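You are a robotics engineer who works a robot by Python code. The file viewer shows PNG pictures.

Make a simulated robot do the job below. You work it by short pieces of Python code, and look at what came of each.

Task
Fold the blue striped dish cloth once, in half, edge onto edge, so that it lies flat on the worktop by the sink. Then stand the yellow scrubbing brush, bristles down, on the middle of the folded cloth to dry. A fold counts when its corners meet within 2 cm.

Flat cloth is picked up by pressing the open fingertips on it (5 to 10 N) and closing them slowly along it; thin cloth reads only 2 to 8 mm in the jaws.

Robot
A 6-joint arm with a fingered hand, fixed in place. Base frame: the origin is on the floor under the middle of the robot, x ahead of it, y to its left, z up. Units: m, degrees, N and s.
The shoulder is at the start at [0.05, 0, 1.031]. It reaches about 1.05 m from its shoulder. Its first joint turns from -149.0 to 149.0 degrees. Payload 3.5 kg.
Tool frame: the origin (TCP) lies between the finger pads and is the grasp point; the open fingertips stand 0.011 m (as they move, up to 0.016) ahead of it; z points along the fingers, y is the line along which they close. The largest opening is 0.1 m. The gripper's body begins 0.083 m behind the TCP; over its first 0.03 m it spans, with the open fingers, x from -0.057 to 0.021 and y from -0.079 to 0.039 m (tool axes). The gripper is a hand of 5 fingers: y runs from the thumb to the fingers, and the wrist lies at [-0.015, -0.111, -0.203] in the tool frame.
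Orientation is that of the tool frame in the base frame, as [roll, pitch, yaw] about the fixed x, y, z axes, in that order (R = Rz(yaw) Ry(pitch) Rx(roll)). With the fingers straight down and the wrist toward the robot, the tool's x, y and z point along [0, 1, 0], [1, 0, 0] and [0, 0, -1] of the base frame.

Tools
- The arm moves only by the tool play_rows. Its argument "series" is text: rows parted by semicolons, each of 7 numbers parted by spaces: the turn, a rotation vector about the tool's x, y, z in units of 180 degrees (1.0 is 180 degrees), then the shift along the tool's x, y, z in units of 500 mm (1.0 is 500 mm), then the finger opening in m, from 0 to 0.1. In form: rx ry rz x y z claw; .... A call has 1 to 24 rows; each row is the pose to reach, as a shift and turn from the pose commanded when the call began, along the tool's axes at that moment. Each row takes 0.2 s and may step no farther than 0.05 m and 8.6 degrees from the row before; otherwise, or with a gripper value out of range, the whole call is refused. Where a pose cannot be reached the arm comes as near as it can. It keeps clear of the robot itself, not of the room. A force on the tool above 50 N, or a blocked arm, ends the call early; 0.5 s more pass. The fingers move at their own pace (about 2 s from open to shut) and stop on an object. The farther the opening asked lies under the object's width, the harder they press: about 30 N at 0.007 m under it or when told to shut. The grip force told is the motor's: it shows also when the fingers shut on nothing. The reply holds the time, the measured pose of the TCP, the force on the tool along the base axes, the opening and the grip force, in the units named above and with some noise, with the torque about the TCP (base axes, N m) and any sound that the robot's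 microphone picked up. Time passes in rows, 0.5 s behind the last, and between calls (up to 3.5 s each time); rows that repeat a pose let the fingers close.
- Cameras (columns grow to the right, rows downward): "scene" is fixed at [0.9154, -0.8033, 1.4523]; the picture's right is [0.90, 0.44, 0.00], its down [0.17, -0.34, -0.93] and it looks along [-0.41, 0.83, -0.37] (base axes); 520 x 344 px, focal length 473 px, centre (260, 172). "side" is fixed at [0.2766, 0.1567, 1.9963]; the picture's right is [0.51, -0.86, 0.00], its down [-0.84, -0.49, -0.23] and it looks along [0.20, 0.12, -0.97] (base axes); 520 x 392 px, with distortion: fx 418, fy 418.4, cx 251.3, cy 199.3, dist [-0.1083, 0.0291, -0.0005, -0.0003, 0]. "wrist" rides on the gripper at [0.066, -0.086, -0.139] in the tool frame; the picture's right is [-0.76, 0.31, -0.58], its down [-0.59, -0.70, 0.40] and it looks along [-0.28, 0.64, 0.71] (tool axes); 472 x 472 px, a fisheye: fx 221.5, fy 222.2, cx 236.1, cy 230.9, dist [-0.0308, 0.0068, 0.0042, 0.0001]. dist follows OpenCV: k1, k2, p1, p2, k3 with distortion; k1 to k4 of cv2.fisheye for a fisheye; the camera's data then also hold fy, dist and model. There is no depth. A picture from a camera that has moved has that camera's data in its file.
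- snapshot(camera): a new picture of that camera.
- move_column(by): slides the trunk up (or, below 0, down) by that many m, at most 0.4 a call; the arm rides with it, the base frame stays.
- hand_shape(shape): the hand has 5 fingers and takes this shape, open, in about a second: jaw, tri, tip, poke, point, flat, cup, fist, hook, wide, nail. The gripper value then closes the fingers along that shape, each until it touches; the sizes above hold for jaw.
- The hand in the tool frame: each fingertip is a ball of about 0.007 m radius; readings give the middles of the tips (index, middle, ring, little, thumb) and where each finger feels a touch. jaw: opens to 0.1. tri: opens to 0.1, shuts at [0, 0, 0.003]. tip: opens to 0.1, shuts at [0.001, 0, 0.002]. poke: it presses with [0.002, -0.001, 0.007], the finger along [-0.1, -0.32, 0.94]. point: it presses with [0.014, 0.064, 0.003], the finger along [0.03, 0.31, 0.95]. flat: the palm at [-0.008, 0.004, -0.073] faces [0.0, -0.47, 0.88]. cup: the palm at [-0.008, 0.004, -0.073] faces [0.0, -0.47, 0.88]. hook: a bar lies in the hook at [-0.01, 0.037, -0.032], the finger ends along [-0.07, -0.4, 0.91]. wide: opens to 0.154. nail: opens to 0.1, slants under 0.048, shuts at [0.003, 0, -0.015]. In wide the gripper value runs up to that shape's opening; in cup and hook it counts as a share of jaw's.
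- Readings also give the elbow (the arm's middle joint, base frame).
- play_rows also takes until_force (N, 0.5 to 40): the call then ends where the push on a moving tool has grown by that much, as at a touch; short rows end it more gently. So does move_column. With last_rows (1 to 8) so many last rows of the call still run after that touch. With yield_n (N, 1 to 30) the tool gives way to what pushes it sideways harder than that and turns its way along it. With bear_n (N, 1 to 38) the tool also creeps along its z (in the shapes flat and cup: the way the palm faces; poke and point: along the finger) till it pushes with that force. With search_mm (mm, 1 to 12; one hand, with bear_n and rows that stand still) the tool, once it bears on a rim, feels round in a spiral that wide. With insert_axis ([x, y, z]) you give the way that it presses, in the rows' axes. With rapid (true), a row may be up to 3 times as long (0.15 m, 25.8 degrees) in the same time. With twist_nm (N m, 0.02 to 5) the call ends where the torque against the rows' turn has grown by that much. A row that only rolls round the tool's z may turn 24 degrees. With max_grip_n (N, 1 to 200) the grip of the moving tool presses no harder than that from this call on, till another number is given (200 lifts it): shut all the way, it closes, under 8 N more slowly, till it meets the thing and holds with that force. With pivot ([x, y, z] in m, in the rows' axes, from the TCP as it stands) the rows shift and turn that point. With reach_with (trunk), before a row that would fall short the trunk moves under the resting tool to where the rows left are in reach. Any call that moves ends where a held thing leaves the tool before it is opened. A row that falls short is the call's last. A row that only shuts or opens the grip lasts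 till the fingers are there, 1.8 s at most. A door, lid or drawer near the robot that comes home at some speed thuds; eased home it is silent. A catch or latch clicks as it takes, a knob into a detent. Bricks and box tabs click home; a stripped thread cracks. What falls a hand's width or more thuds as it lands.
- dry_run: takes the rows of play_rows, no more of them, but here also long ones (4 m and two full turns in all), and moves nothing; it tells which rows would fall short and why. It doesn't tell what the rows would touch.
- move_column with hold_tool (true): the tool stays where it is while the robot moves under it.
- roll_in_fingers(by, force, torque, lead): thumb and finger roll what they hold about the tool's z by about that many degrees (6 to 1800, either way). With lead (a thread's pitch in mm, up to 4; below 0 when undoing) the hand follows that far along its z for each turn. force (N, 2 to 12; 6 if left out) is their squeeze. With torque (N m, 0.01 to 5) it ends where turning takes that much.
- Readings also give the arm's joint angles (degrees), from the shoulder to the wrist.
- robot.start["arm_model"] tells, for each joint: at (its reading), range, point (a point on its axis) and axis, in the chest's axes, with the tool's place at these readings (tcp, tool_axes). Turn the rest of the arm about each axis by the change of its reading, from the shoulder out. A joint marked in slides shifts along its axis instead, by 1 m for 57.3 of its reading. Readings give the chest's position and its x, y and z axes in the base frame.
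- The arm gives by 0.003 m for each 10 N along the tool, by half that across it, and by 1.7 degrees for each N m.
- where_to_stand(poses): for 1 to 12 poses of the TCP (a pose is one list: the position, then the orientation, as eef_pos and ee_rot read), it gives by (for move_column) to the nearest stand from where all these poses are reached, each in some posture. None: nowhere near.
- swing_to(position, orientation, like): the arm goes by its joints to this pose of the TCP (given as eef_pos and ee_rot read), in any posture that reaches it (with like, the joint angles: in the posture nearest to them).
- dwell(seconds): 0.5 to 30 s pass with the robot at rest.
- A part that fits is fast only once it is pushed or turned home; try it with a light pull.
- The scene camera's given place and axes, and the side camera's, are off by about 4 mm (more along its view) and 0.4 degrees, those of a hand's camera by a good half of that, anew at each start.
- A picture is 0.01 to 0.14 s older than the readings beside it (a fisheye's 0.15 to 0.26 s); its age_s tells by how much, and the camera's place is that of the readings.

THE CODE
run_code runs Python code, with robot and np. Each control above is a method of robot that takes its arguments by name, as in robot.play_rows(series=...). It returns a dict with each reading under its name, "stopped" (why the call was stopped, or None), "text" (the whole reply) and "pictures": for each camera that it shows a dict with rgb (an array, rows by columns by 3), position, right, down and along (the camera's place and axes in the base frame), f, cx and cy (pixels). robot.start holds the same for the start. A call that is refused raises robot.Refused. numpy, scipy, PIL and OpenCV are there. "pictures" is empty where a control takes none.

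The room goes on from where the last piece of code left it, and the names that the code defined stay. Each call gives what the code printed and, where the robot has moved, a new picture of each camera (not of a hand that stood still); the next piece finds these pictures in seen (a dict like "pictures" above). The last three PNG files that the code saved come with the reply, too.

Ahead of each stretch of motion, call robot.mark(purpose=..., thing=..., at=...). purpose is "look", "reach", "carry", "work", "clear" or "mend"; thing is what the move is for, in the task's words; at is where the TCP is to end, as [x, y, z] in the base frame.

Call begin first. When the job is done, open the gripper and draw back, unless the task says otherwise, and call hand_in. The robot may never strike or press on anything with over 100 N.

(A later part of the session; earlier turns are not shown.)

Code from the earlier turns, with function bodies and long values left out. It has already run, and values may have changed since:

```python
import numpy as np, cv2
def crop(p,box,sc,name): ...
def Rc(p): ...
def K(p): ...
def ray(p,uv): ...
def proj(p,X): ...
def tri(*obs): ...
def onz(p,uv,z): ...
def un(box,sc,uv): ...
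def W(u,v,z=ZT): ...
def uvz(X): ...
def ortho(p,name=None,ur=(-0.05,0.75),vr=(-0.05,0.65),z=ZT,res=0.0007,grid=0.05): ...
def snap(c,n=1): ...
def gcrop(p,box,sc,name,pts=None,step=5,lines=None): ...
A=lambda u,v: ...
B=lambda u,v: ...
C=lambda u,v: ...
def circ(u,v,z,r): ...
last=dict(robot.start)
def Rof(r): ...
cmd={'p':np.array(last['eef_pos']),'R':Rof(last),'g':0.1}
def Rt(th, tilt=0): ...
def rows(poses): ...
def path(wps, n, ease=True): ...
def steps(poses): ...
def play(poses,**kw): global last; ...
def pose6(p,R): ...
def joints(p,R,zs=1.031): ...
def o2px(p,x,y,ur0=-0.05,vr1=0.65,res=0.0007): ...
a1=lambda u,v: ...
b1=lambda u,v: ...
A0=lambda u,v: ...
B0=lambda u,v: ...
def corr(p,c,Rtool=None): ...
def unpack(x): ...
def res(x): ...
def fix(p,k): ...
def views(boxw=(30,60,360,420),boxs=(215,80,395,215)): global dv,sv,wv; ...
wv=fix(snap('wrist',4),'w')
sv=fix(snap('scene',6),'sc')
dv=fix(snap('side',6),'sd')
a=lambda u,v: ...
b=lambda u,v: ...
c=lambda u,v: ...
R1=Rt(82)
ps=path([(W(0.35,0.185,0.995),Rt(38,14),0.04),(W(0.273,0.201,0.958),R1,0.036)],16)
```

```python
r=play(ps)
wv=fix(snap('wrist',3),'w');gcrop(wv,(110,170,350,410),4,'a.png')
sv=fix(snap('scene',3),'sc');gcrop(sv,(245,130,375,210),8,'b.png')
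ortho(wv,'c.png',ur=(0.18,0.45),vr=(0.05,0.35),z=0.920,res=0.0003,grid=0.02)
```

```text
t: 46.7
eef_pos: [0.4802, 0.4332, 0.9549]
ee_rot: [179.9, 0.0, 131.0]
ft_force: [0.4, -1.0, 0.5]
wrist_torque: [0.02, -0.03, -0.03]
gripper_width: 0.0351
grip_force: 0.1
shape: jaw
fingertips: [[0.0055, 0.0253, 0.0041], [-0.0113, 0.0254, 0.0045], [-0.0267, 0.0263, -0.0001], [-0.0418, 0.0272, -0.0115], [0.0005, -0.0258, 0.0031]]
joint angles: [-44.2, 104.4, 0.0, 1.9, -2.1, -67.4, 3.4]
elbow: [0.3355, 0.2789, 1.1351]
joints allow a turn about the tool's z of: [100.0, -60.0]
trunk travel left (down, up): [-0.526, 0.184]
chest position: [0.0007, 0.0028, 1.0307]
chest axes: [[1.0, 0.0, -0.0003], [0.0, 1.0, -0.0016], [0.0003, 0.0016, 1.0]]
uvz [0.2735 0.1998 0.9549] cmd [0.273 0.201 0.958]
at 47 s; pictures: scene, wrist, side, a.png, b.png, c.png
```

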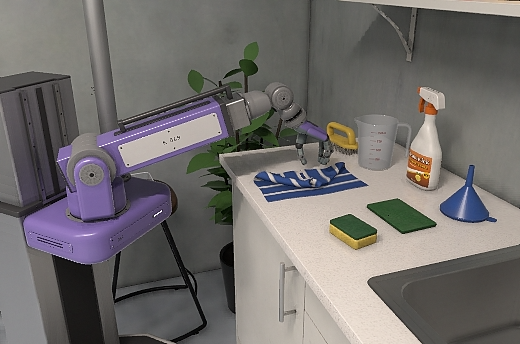

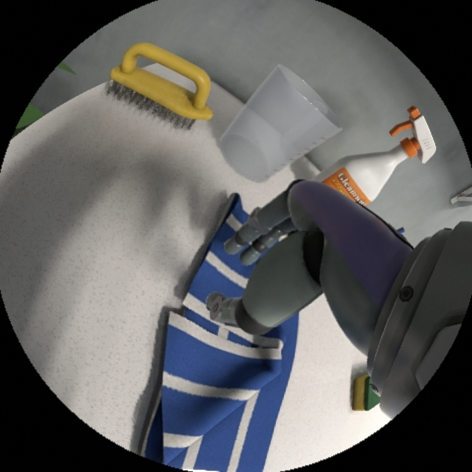

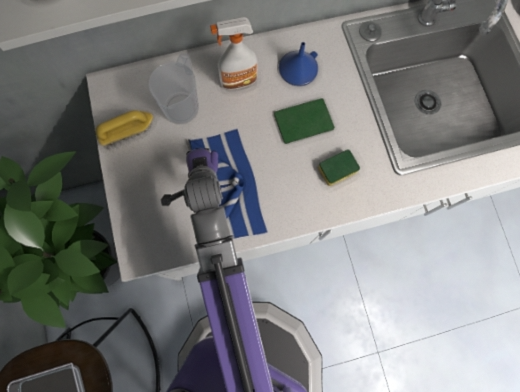

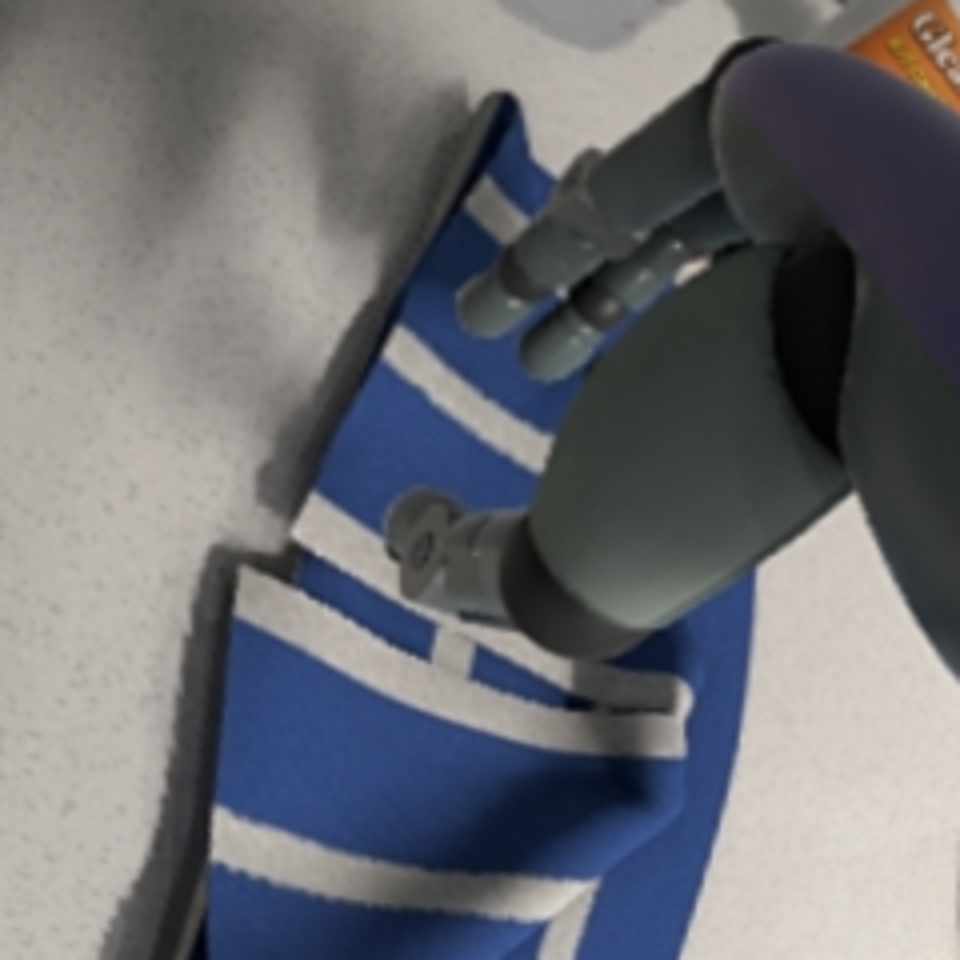

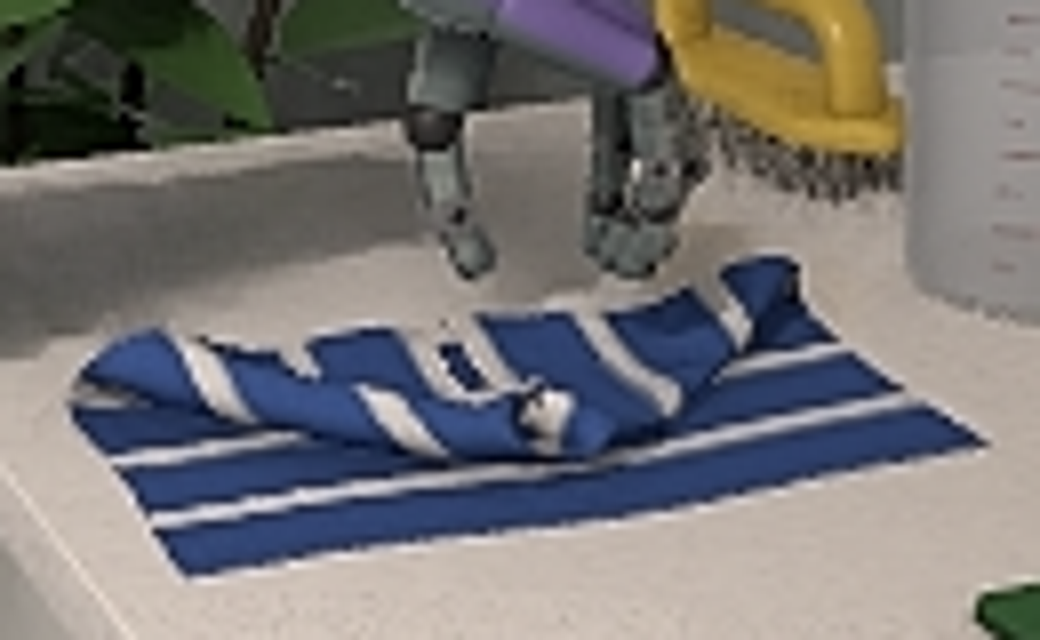

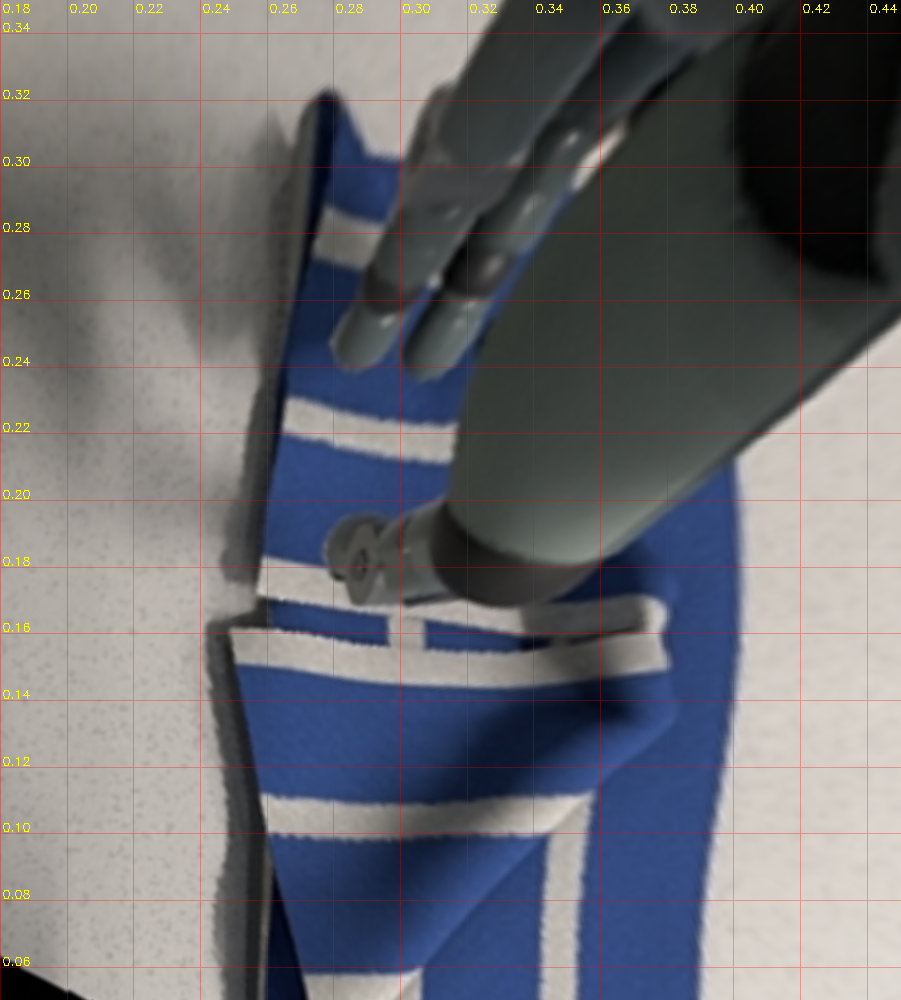

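```python
cmd.update(p=np.array(last['eef_pos']),R=Rof(last))
R1=Rt(78);p1=W(0.2725,0.2015,0.9245);ey=R1.apply([0,1,0])
robot.mark(purpose='mend',thing='blue striped dish cloth',at=list(map(float,p1+ey*0.017)))
ps=path([(p1,R1,0.036)],7)+[(p1,R1,0.036)]
r=play(ps)
wv=fix(snap('wrist',2),'w');gcrop(wv,(130,190,310,370),5,'a.png')
ps=[(p1+ey*0.017*i/9,R1,0.036*(1-i/9)) for i in range(1,10)]+[(p1+ey*0.017,R1,0.0)]*3
r=play(ps,max_grip_n=15)
wv=fix(snap('wrist',2),'w');gcrop(wv,(130,190,310,370),5,'b.png')
sv=fix(snap('scene',3),'sc');gcrop(sv,(245,130,375,210),8,'c.png')
```

```text
t: 48.5
eef_pos: [0.4798, 0.4358, 0.9242]
ee_rot: [-179.6, 0.2, 127.2]
ft_force: [-0.4, -0.7, 0.6]
wrist_torque: [-0.01, 0.0, 0.01]
gripper_width: 0.0351
grip_force: 0.1
shape: jaw
fingertips: [[0.0055, 0.0253, 0.0041], [-0.0113, 0.0254, 0.0045], [-0.0267, 0.0263, -0.0001], [-0.0418, 0.0272, -0.0115], [0.0005, -0.0258, 0.0031]]
joint angles: [-45.3, 101.1, 0.0, 1.7, -5.4, -64.8, 8.9]
elbow: [0.3335, 0.2844, 1.1072]
joints allow a turn about the tool's z of: [100.0, -70.0]
trunk travel left (down, up): [-0.526, 0.184]
chest position: [0.0007, 0.0028, 1.0307]
chest axes: [[1.0, 0.0, -0.0003], [0.0, 1.0, -0.0016], [0.0003, 0.0016, 1.0]]
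uvz [0.2715 0.2015 0.9242] cmd [0.2725 0.2015 0.9245]
t: 51.0
eef_pos: [0.4946, 0.4462, 0.9246]
ee_rot: [-179.6, 0.2, 127.2]
ft_force: [-0.7, 0.3, 0.1]
mean force: [0.1, -0.15, -0.34]
wrist_torque: [-0.01, -0.01, 0.03]
gripper_width: 0.0071
grip_force: 15.1
shape: jaw
fingertips: [[0.006, 0.0099, 0.0023], [-0.0099, 0.0069, 0.0018], [-0.0262, 0.0038, -0.0004], [-0.0428, 0.0068, -0.0126], [0.0006, -0.0033, -0.0015]]
joint angles: [-45.1, 100.8, 0.0, 2.7, -5.2, -64.4, 8.6]
elbow: [0.3466, 0.2991, 1.1168]
joints allow a turn about the tool's z of: [100.0, -70.0]
trunk travel left (down, up): [-0.526, 0.184]
chest position: [0.0007, 0.0029, 1.0307]
chest axes: [[1.0, 0.0, -0.0003], [0.0, 1.0, -0.0016], [0.0003, 0.0016, 1.0]]
uvz [0.2759 0.219  0.9246] cmd [0.276  0.2181 0.9245]
at 51 s; pictures: scene, wrist, side, a.png, b.png, c.png
```

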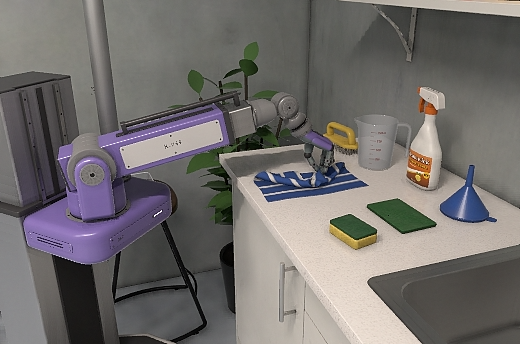

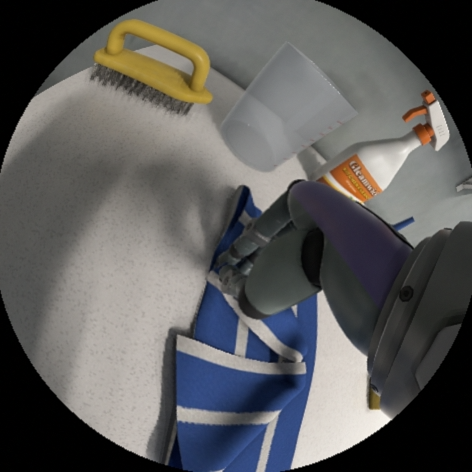

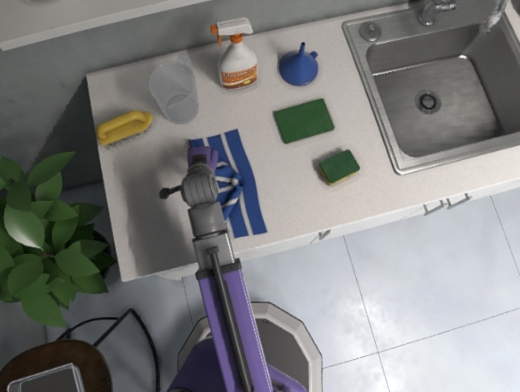

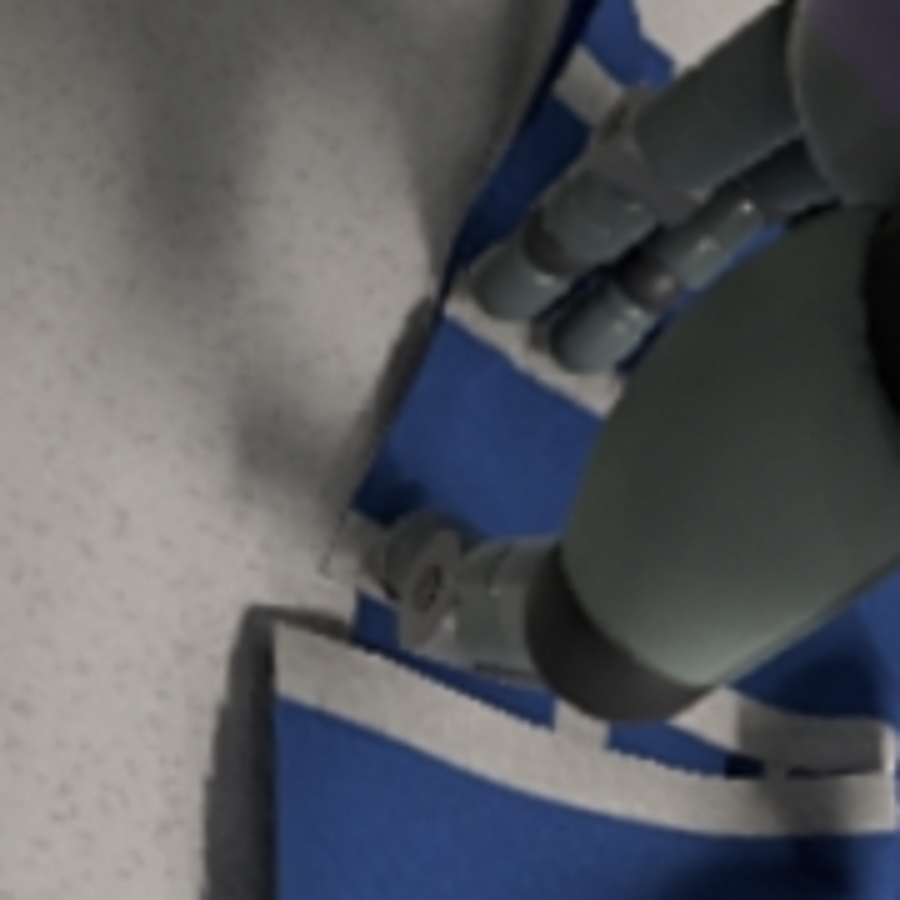

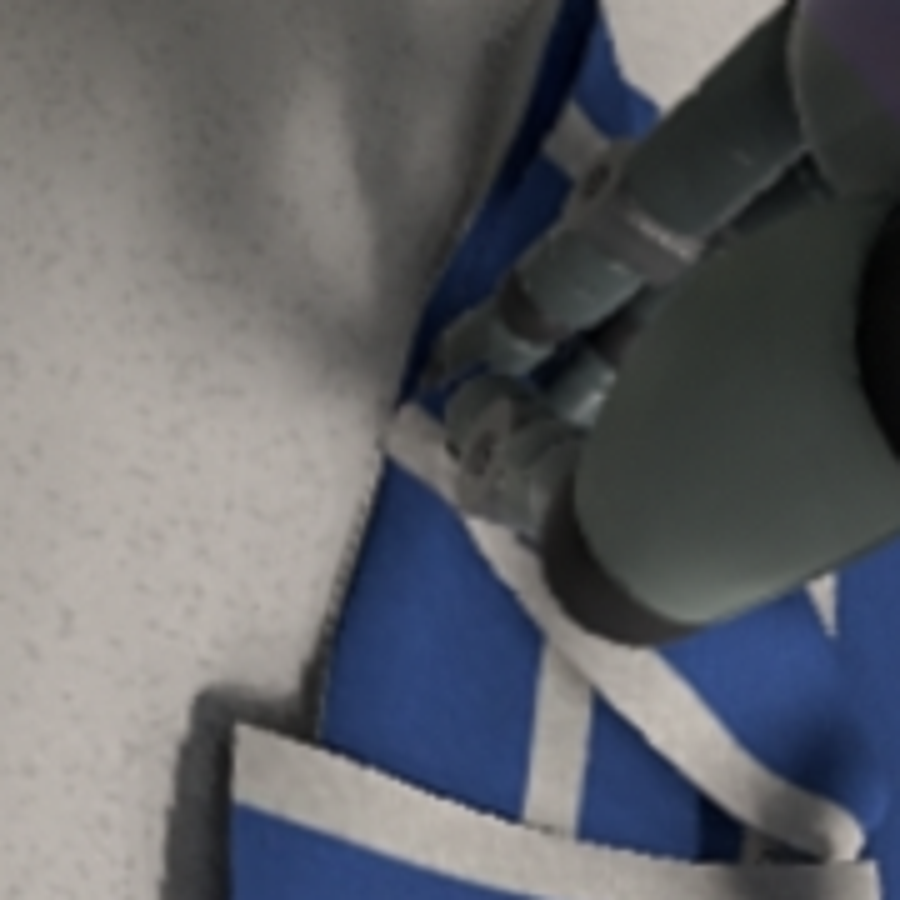

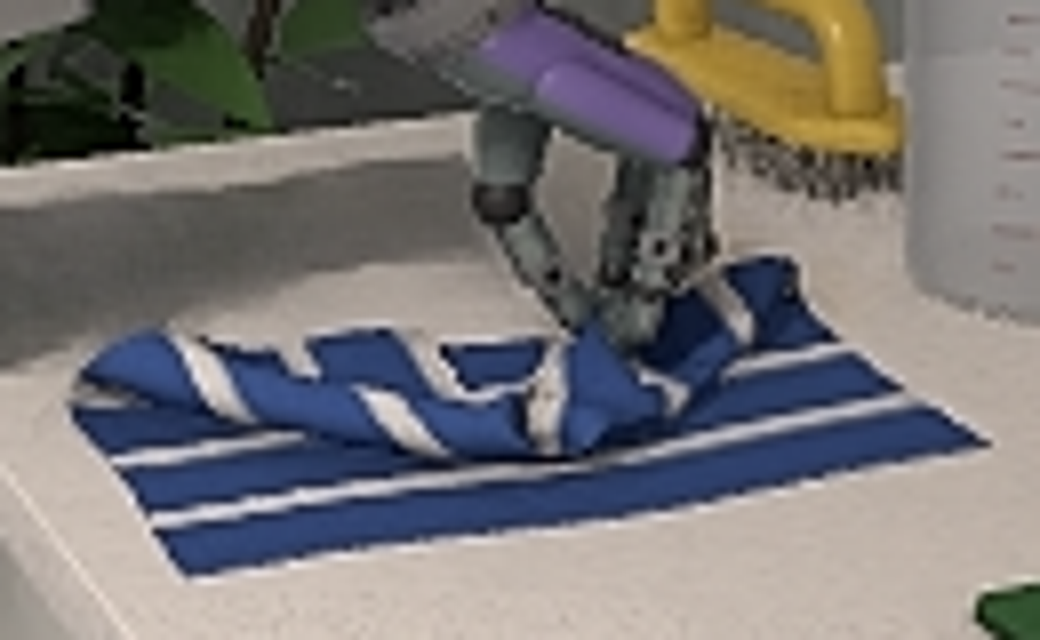

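```python
print(uvz(tri((sv,(419,90)),(dv,(213,28)))[0]),uvz(tri((sv,(421,108)),(dv,(219,43)))[0]))
robot.mark(purpose='work',thing='blue striped dish cloth',at=list(map(float,W(0.365,0.297,0.936))))
ps=path([(W(0.281,0.225,0.952),Rt(72,4),0),(W(0.318,0.258,0.982),Rt(42,20),0)],10);print(steps(ps))
r=play(ps)
views(boxw=(60,120,390,450),boxs=(235,110,395,215))
```

```text
[0.4079 0.4509 1.1704] [0.4191 0.4487 1.1199]
(np.float64(0.01447978120459696), np.float64(5.399408932015659))
t: 53.5
eef_pos: [0.5529, 0.4481, 0.9829]
ee_rot: [-159.9, -0.1, 90.9]
ft_force: [1.1, 0.0, -0.2]
wrist_torque: [0.0, 0.01, 0.0]
gripper_width: 0.0065
grip_force: 14.9
shape: jaw
fingertips: [[0.0064, 0.0094, 0.0031], [-0.0099, 0.0069, 0.0018], [-0.0262, 0.0038, -0.0004], [-0.0433, 0.0061, -0.0114], [0.0007, -0.0022, -0.0013]]
joint angles: [-42.6, 105.9, 0.0, 10.4, -11.1, -93.0, 39.9]
elbow: [0.4471, 0.3694, 1.1857]
joints allow a turn about the tool's z of: [40.0, -90.0]
trunk travel left (down, up): [-0.526, 0.184]
chest position: [0.0009, 0.003, 1.0307]
chest axes: [[1.0, 0.0, -0.0005], [0.0, 1.0, -0.0017], [0.0005, 0.0017, 1.0]]
uvz [0.3186 0.2587 0.9829] cmd [0.318 0.258 0.982]
at 54 s; pictures: scene, wrist, side, a.png, b.png, c.png
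```

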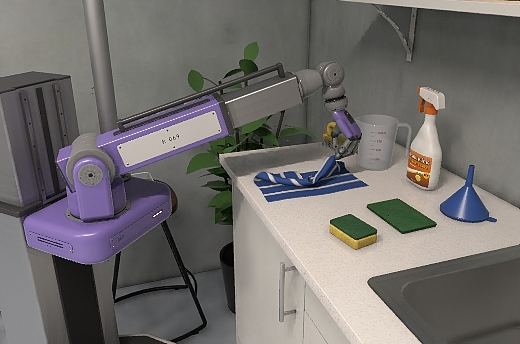

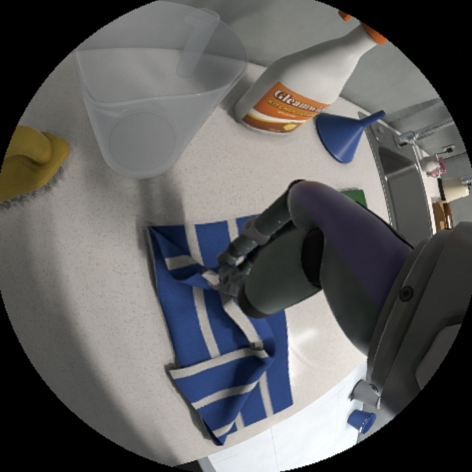

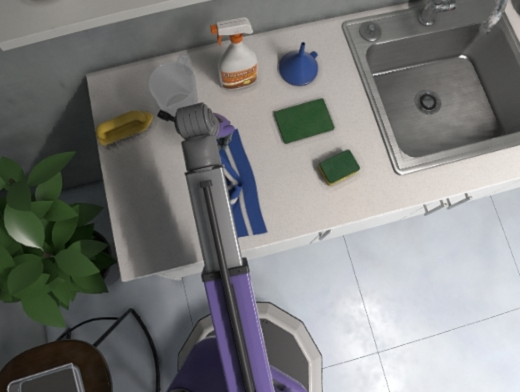

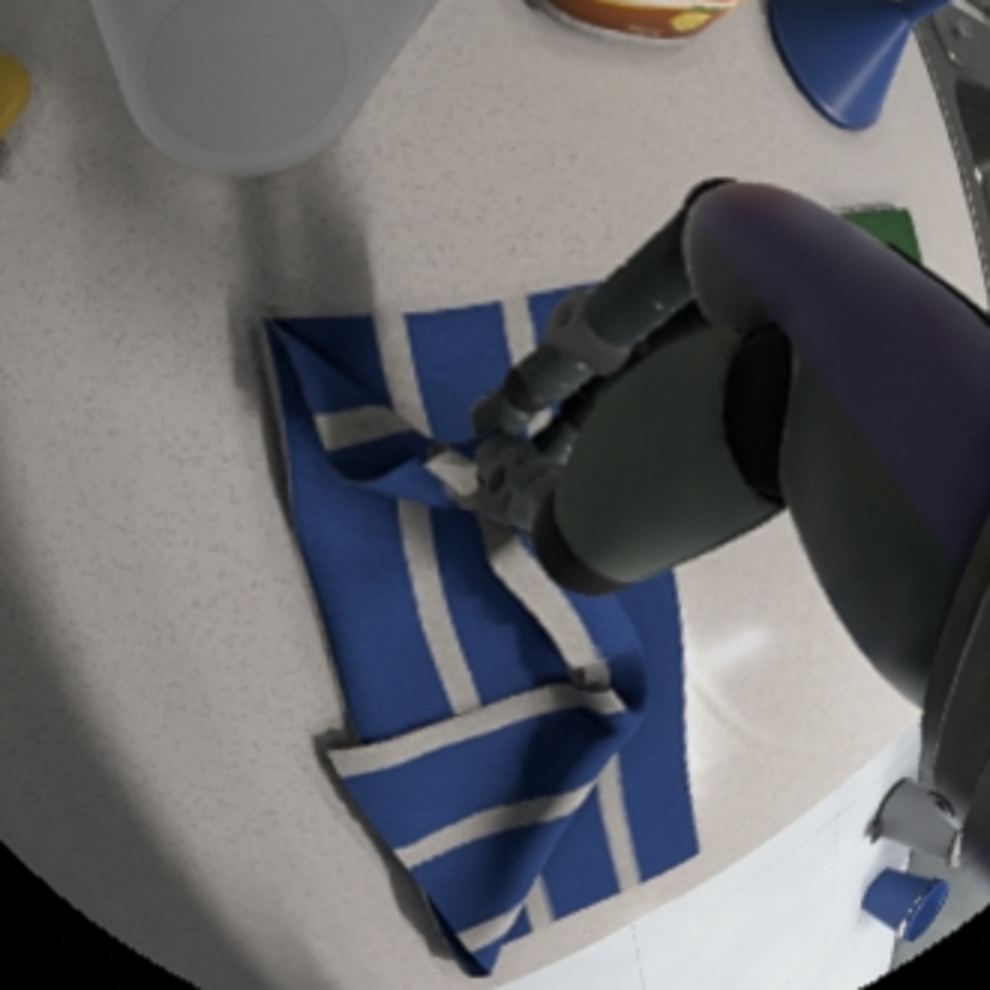

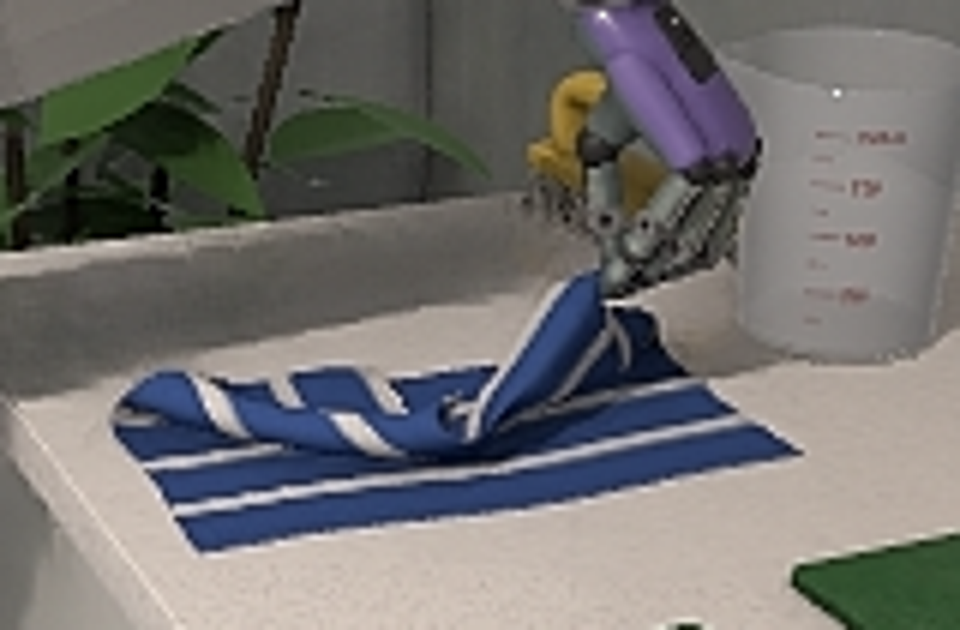

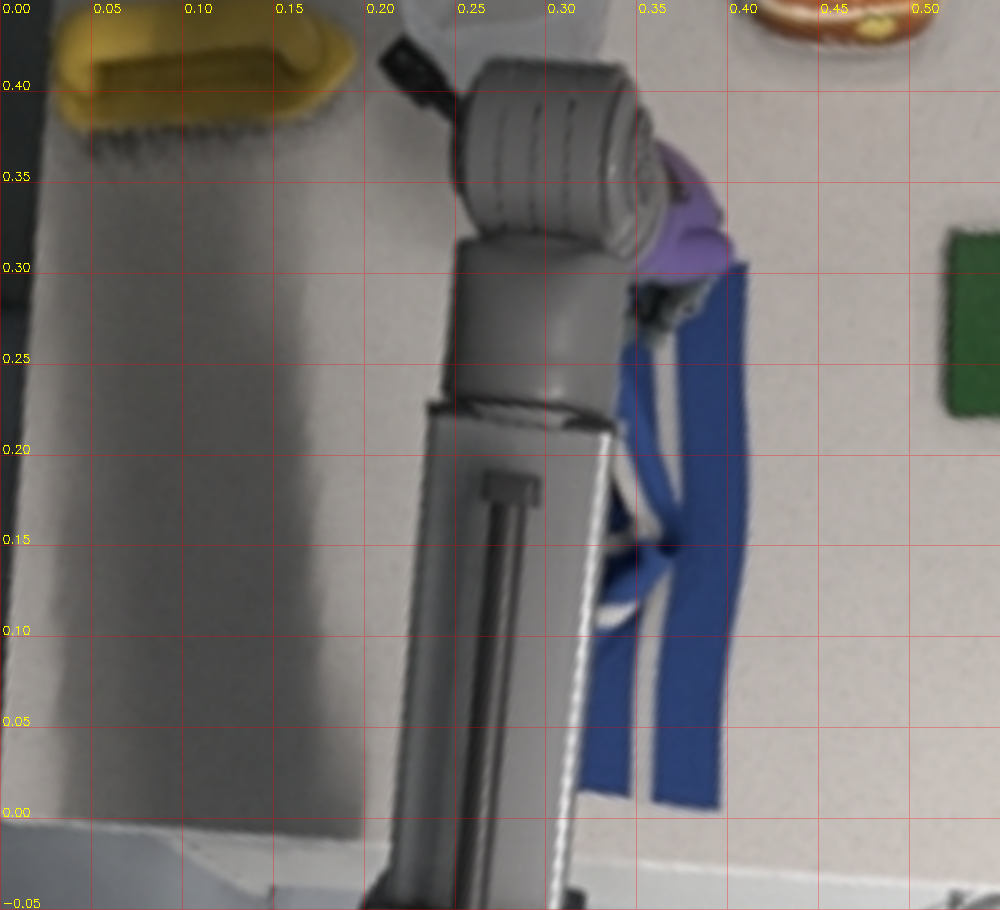

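```python
robot.mark(purpose='work',thing='blue striped dish cloth',at=list(map(float,W(0.372,0.296,0.934))))
ps=path([(W(0.355,0.287,0.962),Rt(18,36),0),(W(0.372,0.296,0.935),Rt(6,44),0)],10);print(steps(ps))
r=play(ps)
views(boxw=(40,120,370,450),boxs=(235,110,395,215))
ortho(wv,'c.png',ur=(0.22,0.48),vr=(0.10,0.36),z=0.914,res=0.0003,grid=0.02)
```

```text
(np.float64(0.010735004040650168), np.float64(5.653328371441072))
t: 56.0
eef_pos: [0.6198, 0.4421, 0.9356]
ee_rot: [-136.0, -0.1, 54.9]
ft_force: [-1.0, -0.3, -0.4]
wrist_torque: [0.0, 0.0, 0.03]
gripper_width: 0.0064
grip_force: 14.8
shape: jaw
fingertips: [[0.0064, 0.0094, 0.0031], [-0.0099, 0.0069, 0.0018], [-0.0262, 0.0038, -0.0004], [-0.0433, 0.0061, -0.0114], [0.0007, -0.0022, -0.0013]]
joint angles: [-32.8, 100.1, 0.0, 14.7, 6.7, -102.6, 69.2]
elbow: [0.5793, 0.3436, 1.1448]
joints allow a turn about the tool's z of: [20.0, -130.0]
trunk travel left (down, up): [-0.526, 0.184]
chest position: [0.0014, 0.001, 1.0313]
chest axes: [[1.0, 0.0, -0.0008], [0.0, 1.0, -0.0016], [0.0008, 0.0016, 1.0]]
uvz [0.3731 0.2981 0.9356] cmd [0.372 0.296 0.935]
at 56 s; pictures: scene, wrist, side, a.png, b.png, c.png
```

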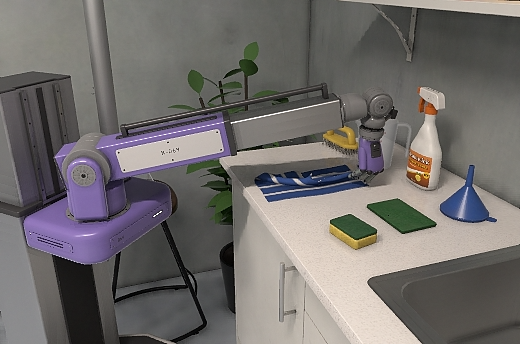

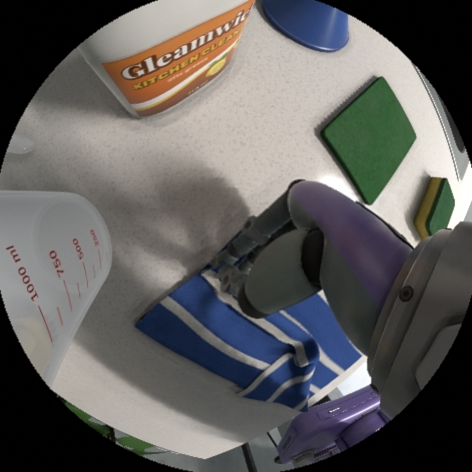

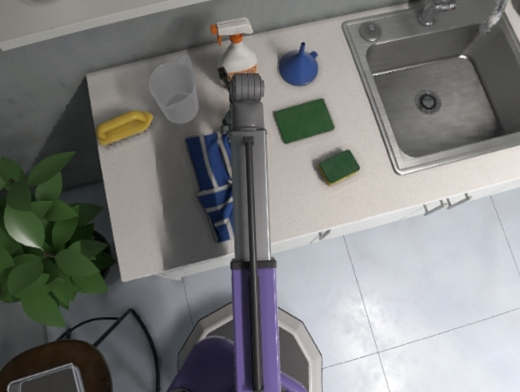

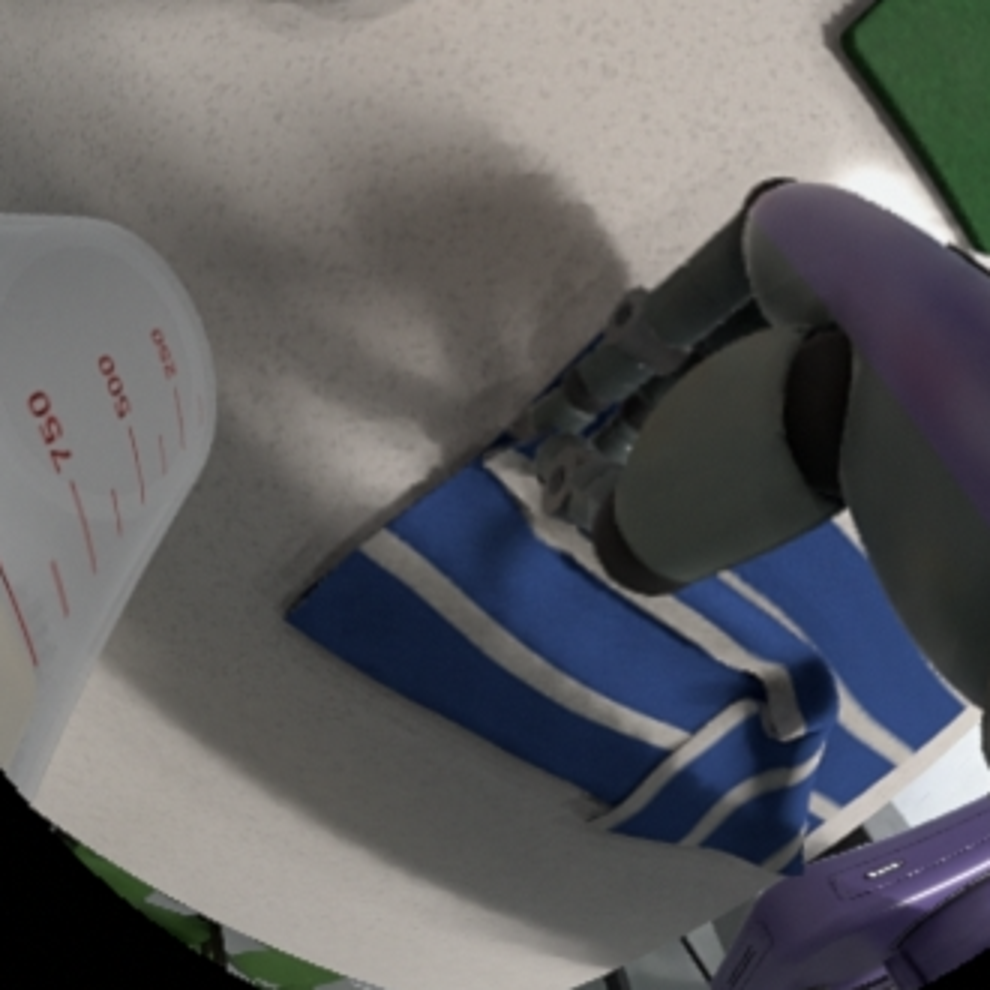

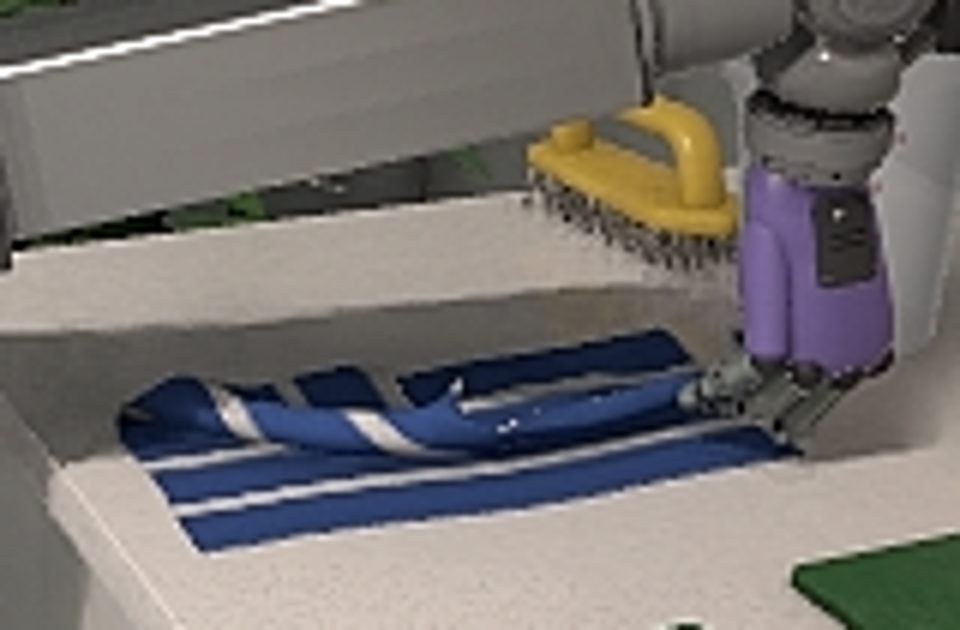

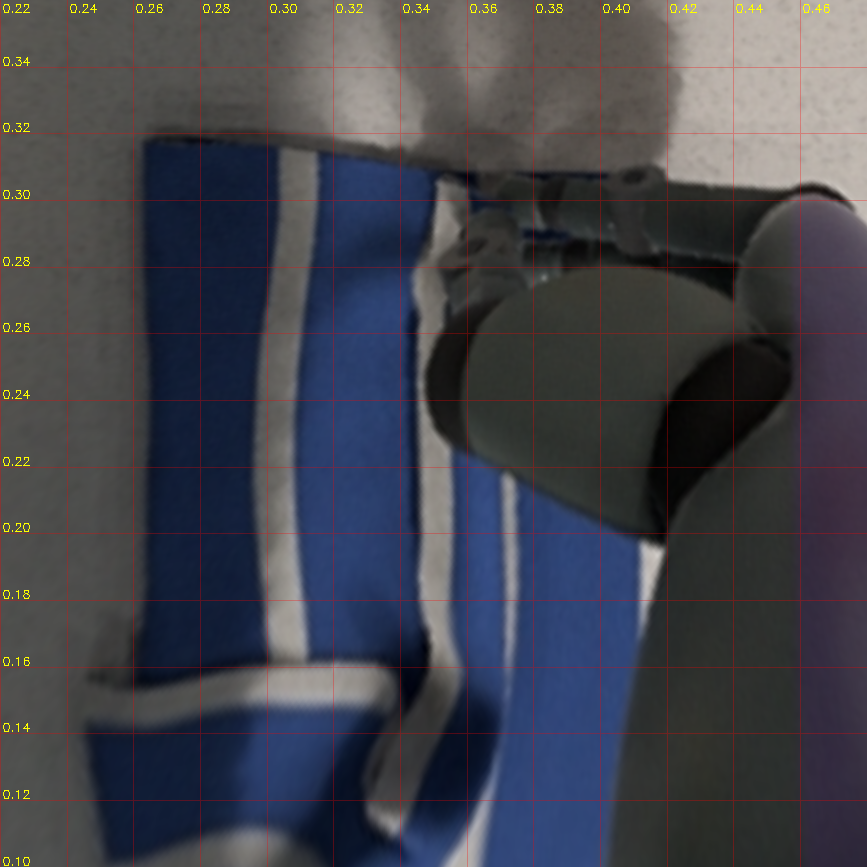

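```python
robot.mark(purpose='clear',thing='blue striped dish cloth',at=list(map(float,W(0.415,0.27,0.995))))
ps=[(W(0.372,0.296,0.936),Rt(6,41),0.014),(W(0.374,0.296,0.936),Rt(6,36),0.024),(W(0.379,0.296,0.936),Rt(6,30),0.032),(W(0.389,0.296,0.936),Rt(6,24),0.036),(W(0.402,0.296,0.937),Rt(7,19),0.036),(W(0.416,0.295,0.941),Rt(9,15),0.036),(W(0.426,0.292,0.953),Rt(12,13),0.036),(W(0.426,0.284,0.973),Rt(17,12),0.036),(W(0.415,0.27,0.995),Rt(23,11),0.036)]
print(steps(ps))
r=play(ps)
views(boxw=(40,120,370,450),boxs=(235,110,395,215))
ortho(wv,'c.png',ur=(0.2,0.48),vr=(-0.02,0.36),z=0.914,res=0.0004,grid=0.02)
```

```text
(np.float64(0.028301943396169857), np.float64(6.082687397527072))
t: 58.2
eef_pos: [0.6335, 0.394, 0.9966]
ee_rot: [-169.1, 0.1, 72.0]
ft_force: [0.1, 0.4, -0.6]
wrist_torque: [-0.01, 0.01, 0.01]
gripper_width: 0.038
grip_force: 0.0
shape: jaw
fingertips: [[0.006, 0.0254, 0.0042], [-0.011, 0.0253, 0.0028], [-0.027, 0.0254, 0.0004], [-0.042, 0.0274, -0.0116], [-0.0004, -0.026, 0.0025]]
joint angles: [-38.1, 106.0, 0.0, 11.2, -21.5, -90.7, 53.0]
elbow: [0.4849, 0.3396, 1.1897]
joints allow a turn about the tool's z of: [40.0, -110.0]
trunk travel left (down, up): [-0.526, 0.184]
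chest position: [0.0011, 0.0009, 1.0312]
chest axes: [[1.0, 0.0, -0.0005], [0.0, 1.0, -0.0016], [0.0005, 0.0016, 1.0]]
uvz [0.415  0.2707 0.9966] cmd [0.415 0.27  0.995]
at 58 s; pictures: scene, wrist, side, a.png, b.png, c.png
```

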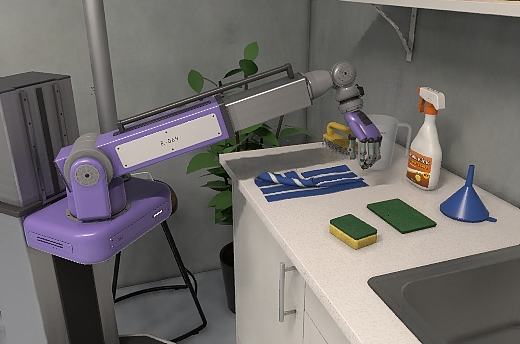

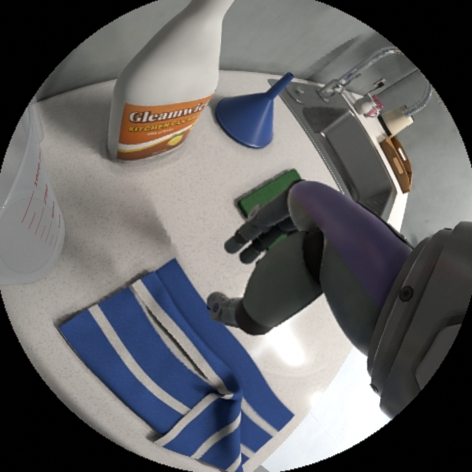

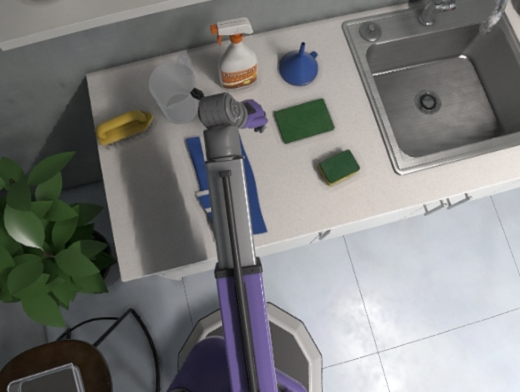

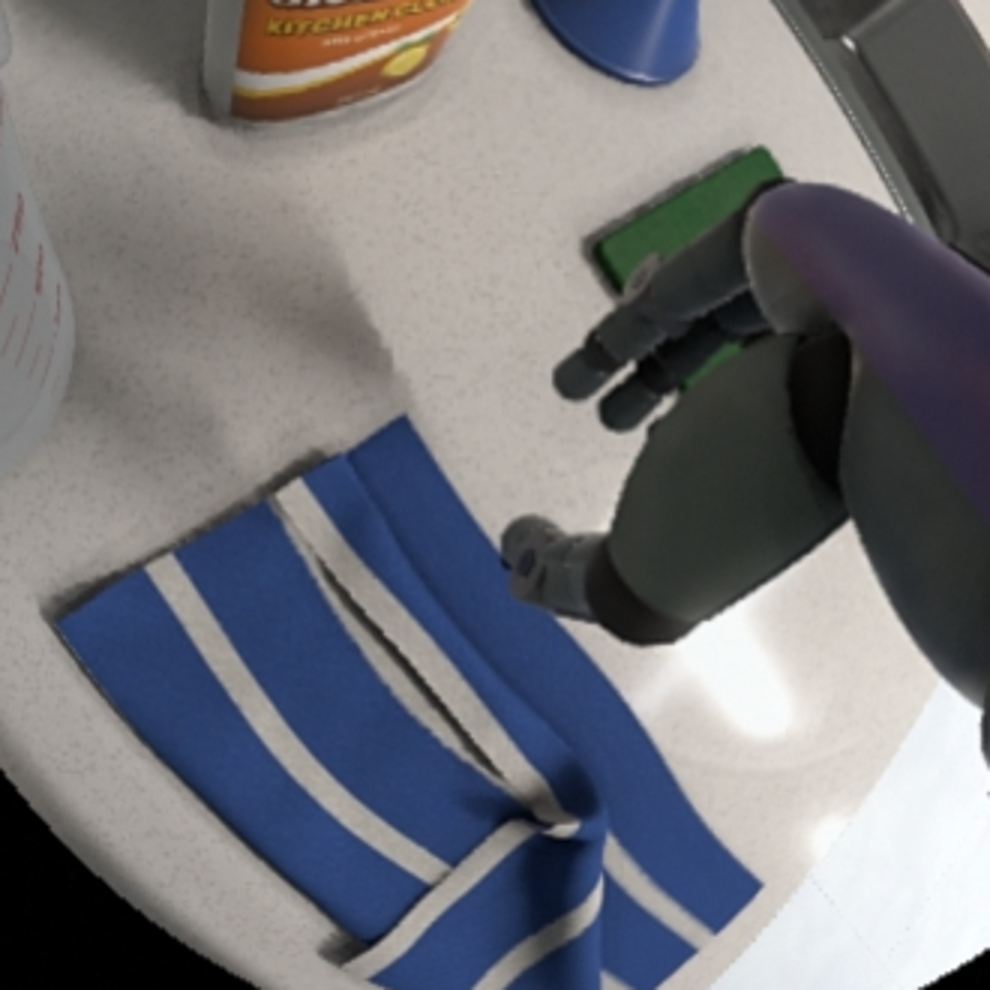

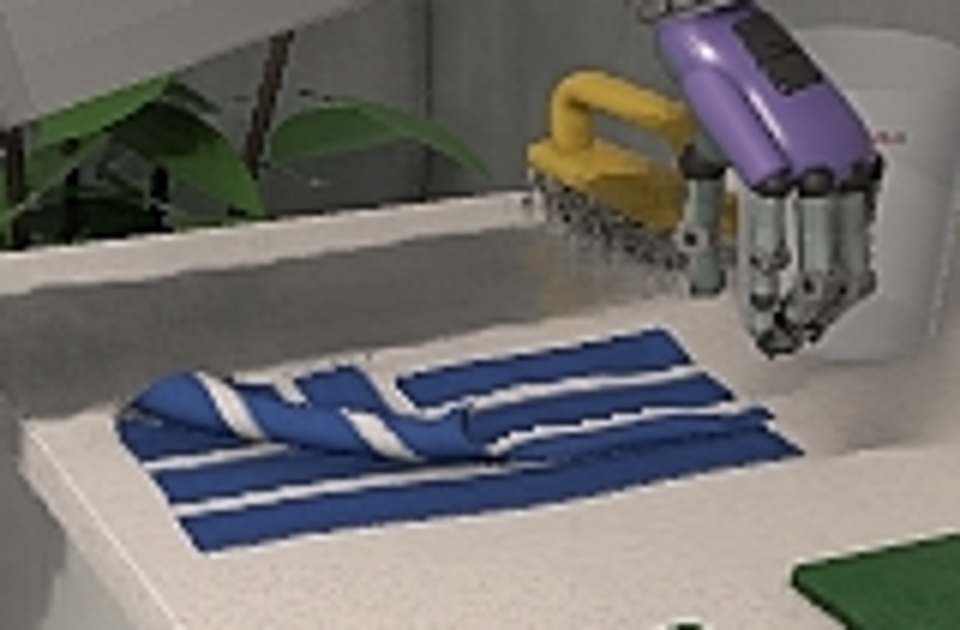

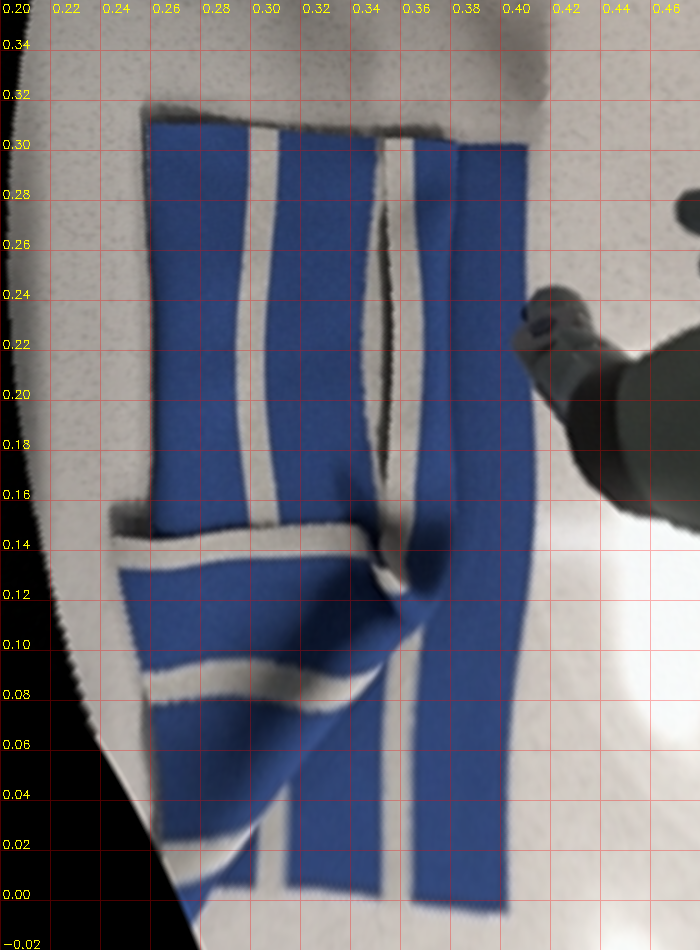

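```python
ZS=0.861
for q in [(cmd['p'],cmd['R']),(W(0.258,0.124,0.9245),Rt(97)),(W(0.31,0.06,0.98),Rt(125,-12)),(W(0.358,0.018,0.935),Rt(150,-25))]: print(joints(*q,zs=ZS))
robot.mark(purpose='mend',thing='blue striped dish cloth',at=list(map(float,W(0.258,0.124,0.9245))))
r=robot.move_column(by=-0.17,hold_tool=True);print(r['text']);last=r
R2=Rt(97)
ps=path([(W(0.335,0.195,0.995),Rt(62,5),0.036),(W(0.260,0.124,0.96),R2,0.034)],15);print(steps(ps),min(joints(p,R,ZS)['L'] for p,R,g in ps))
r=play(ps)
wv=fix(snap('wrist',3),'w');gcrop(wv,(110,170,350,410),4,'a.png')
sv=fix(snap('scene',3),'sc');gcrop(sv,(245,130,375,210),8,'b.png')
ortho(wv,'c.png',ur=(0.18,0.45),vr=(-0.02,0.28),z=0.920,res=0.0003,grid=0.02)
```

```text
{'L': np.float64(0.74), 'el': np.float64(28.6), 'j5': np.float64(102.5)}
{'L': np.float64(0.504), 'el': np.float64(31.9), 'j5': np.float64(85.8)}
{'L': np.float64(0.493), 'el': np.float64(36.7), 'j5': np.float64(95.8)}
{'L': np.float64(0.501), 'el': np.float64(24.9), 'j5': np.float64(109.9)}
t: 61.4
eef_pos: [0.634, 0.396, 0.9959]
ee_rot: [-169.2, 0.1, 71.8]
ft_force: [0.5, 0.4, 0.1]
wrist_torque: [-0.01, -0.01, 0.03]
gripper_width: 0.038
grip_force: 0.2
shape: jaw
fingertips: [[0.006, 0.0254, 0.0042], [-0.011, 0.0253, 0.0028], [-0.027, 0.0254, 0.0004], [-0.042, 0.0274, -0.0116], [-0.0004, -0.026, 0.0025]]
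joint angles: [-38.1, 118.6, 0.0, 14.9, -21.9, -102.5, 48.5]
elbow: [0.4891, 0.3485, 1.1683]
trunk travel left (down, up): [-0.356, 0.354]
chest position: [0.0012, -0.0001, 0.8634]
chest axes: [[1.0, 0.0, -0.0006], [0.0, 1.0, -0.0016], [0.0006, 0.0016, 1.0]]
(np.float64(0.01883199663184478), np.float64(6.578048236085874)) 0.524
t: 64.9
eef_pos: [0.4205, 0.3865, 0.961]
ee_rot: [-179.8, 0.0, 145.8]
ft_force: [0.1, 0.6, 0.7]
wrist_torque: [0.01, -0.03, 0.03]
gripper_width: 0.0357
grip_force: 0.0
shape: jaw
fingertips: [[0.006, 0.0254, 0.0042], [-0.0111, 0.0238, 0.0033], [-0.027, 0.0243, 0.0002], [-0.0418, 0.0266, -0.0128], [0.0003, -0.0245, 0.0034]]
joint angles: [-41.7, 125.1, 0.0, 2.6, 8.3, -89.1, -11.5]
elbow: [0.3077, 0.2339, 1.1092]
joints allow a turn about the tool's z of: [90.0, -40.0]
trunk travel left (down, up): [-0.356, 0.354]
chest position: [0.0008, -0.0003, 0.8635]
chest axes: [[1.0, 0.0, -0.0002], [0.0, 1.0, -0.0014], [0.0002, 0.0014, 1.0]]
uvz [0.2591 0.1253 0.961 ] cmd [0.26  0.124 0.96 ]
at 65 s; pictures: scene, wrist, side, a.png, b.png, c.png
```

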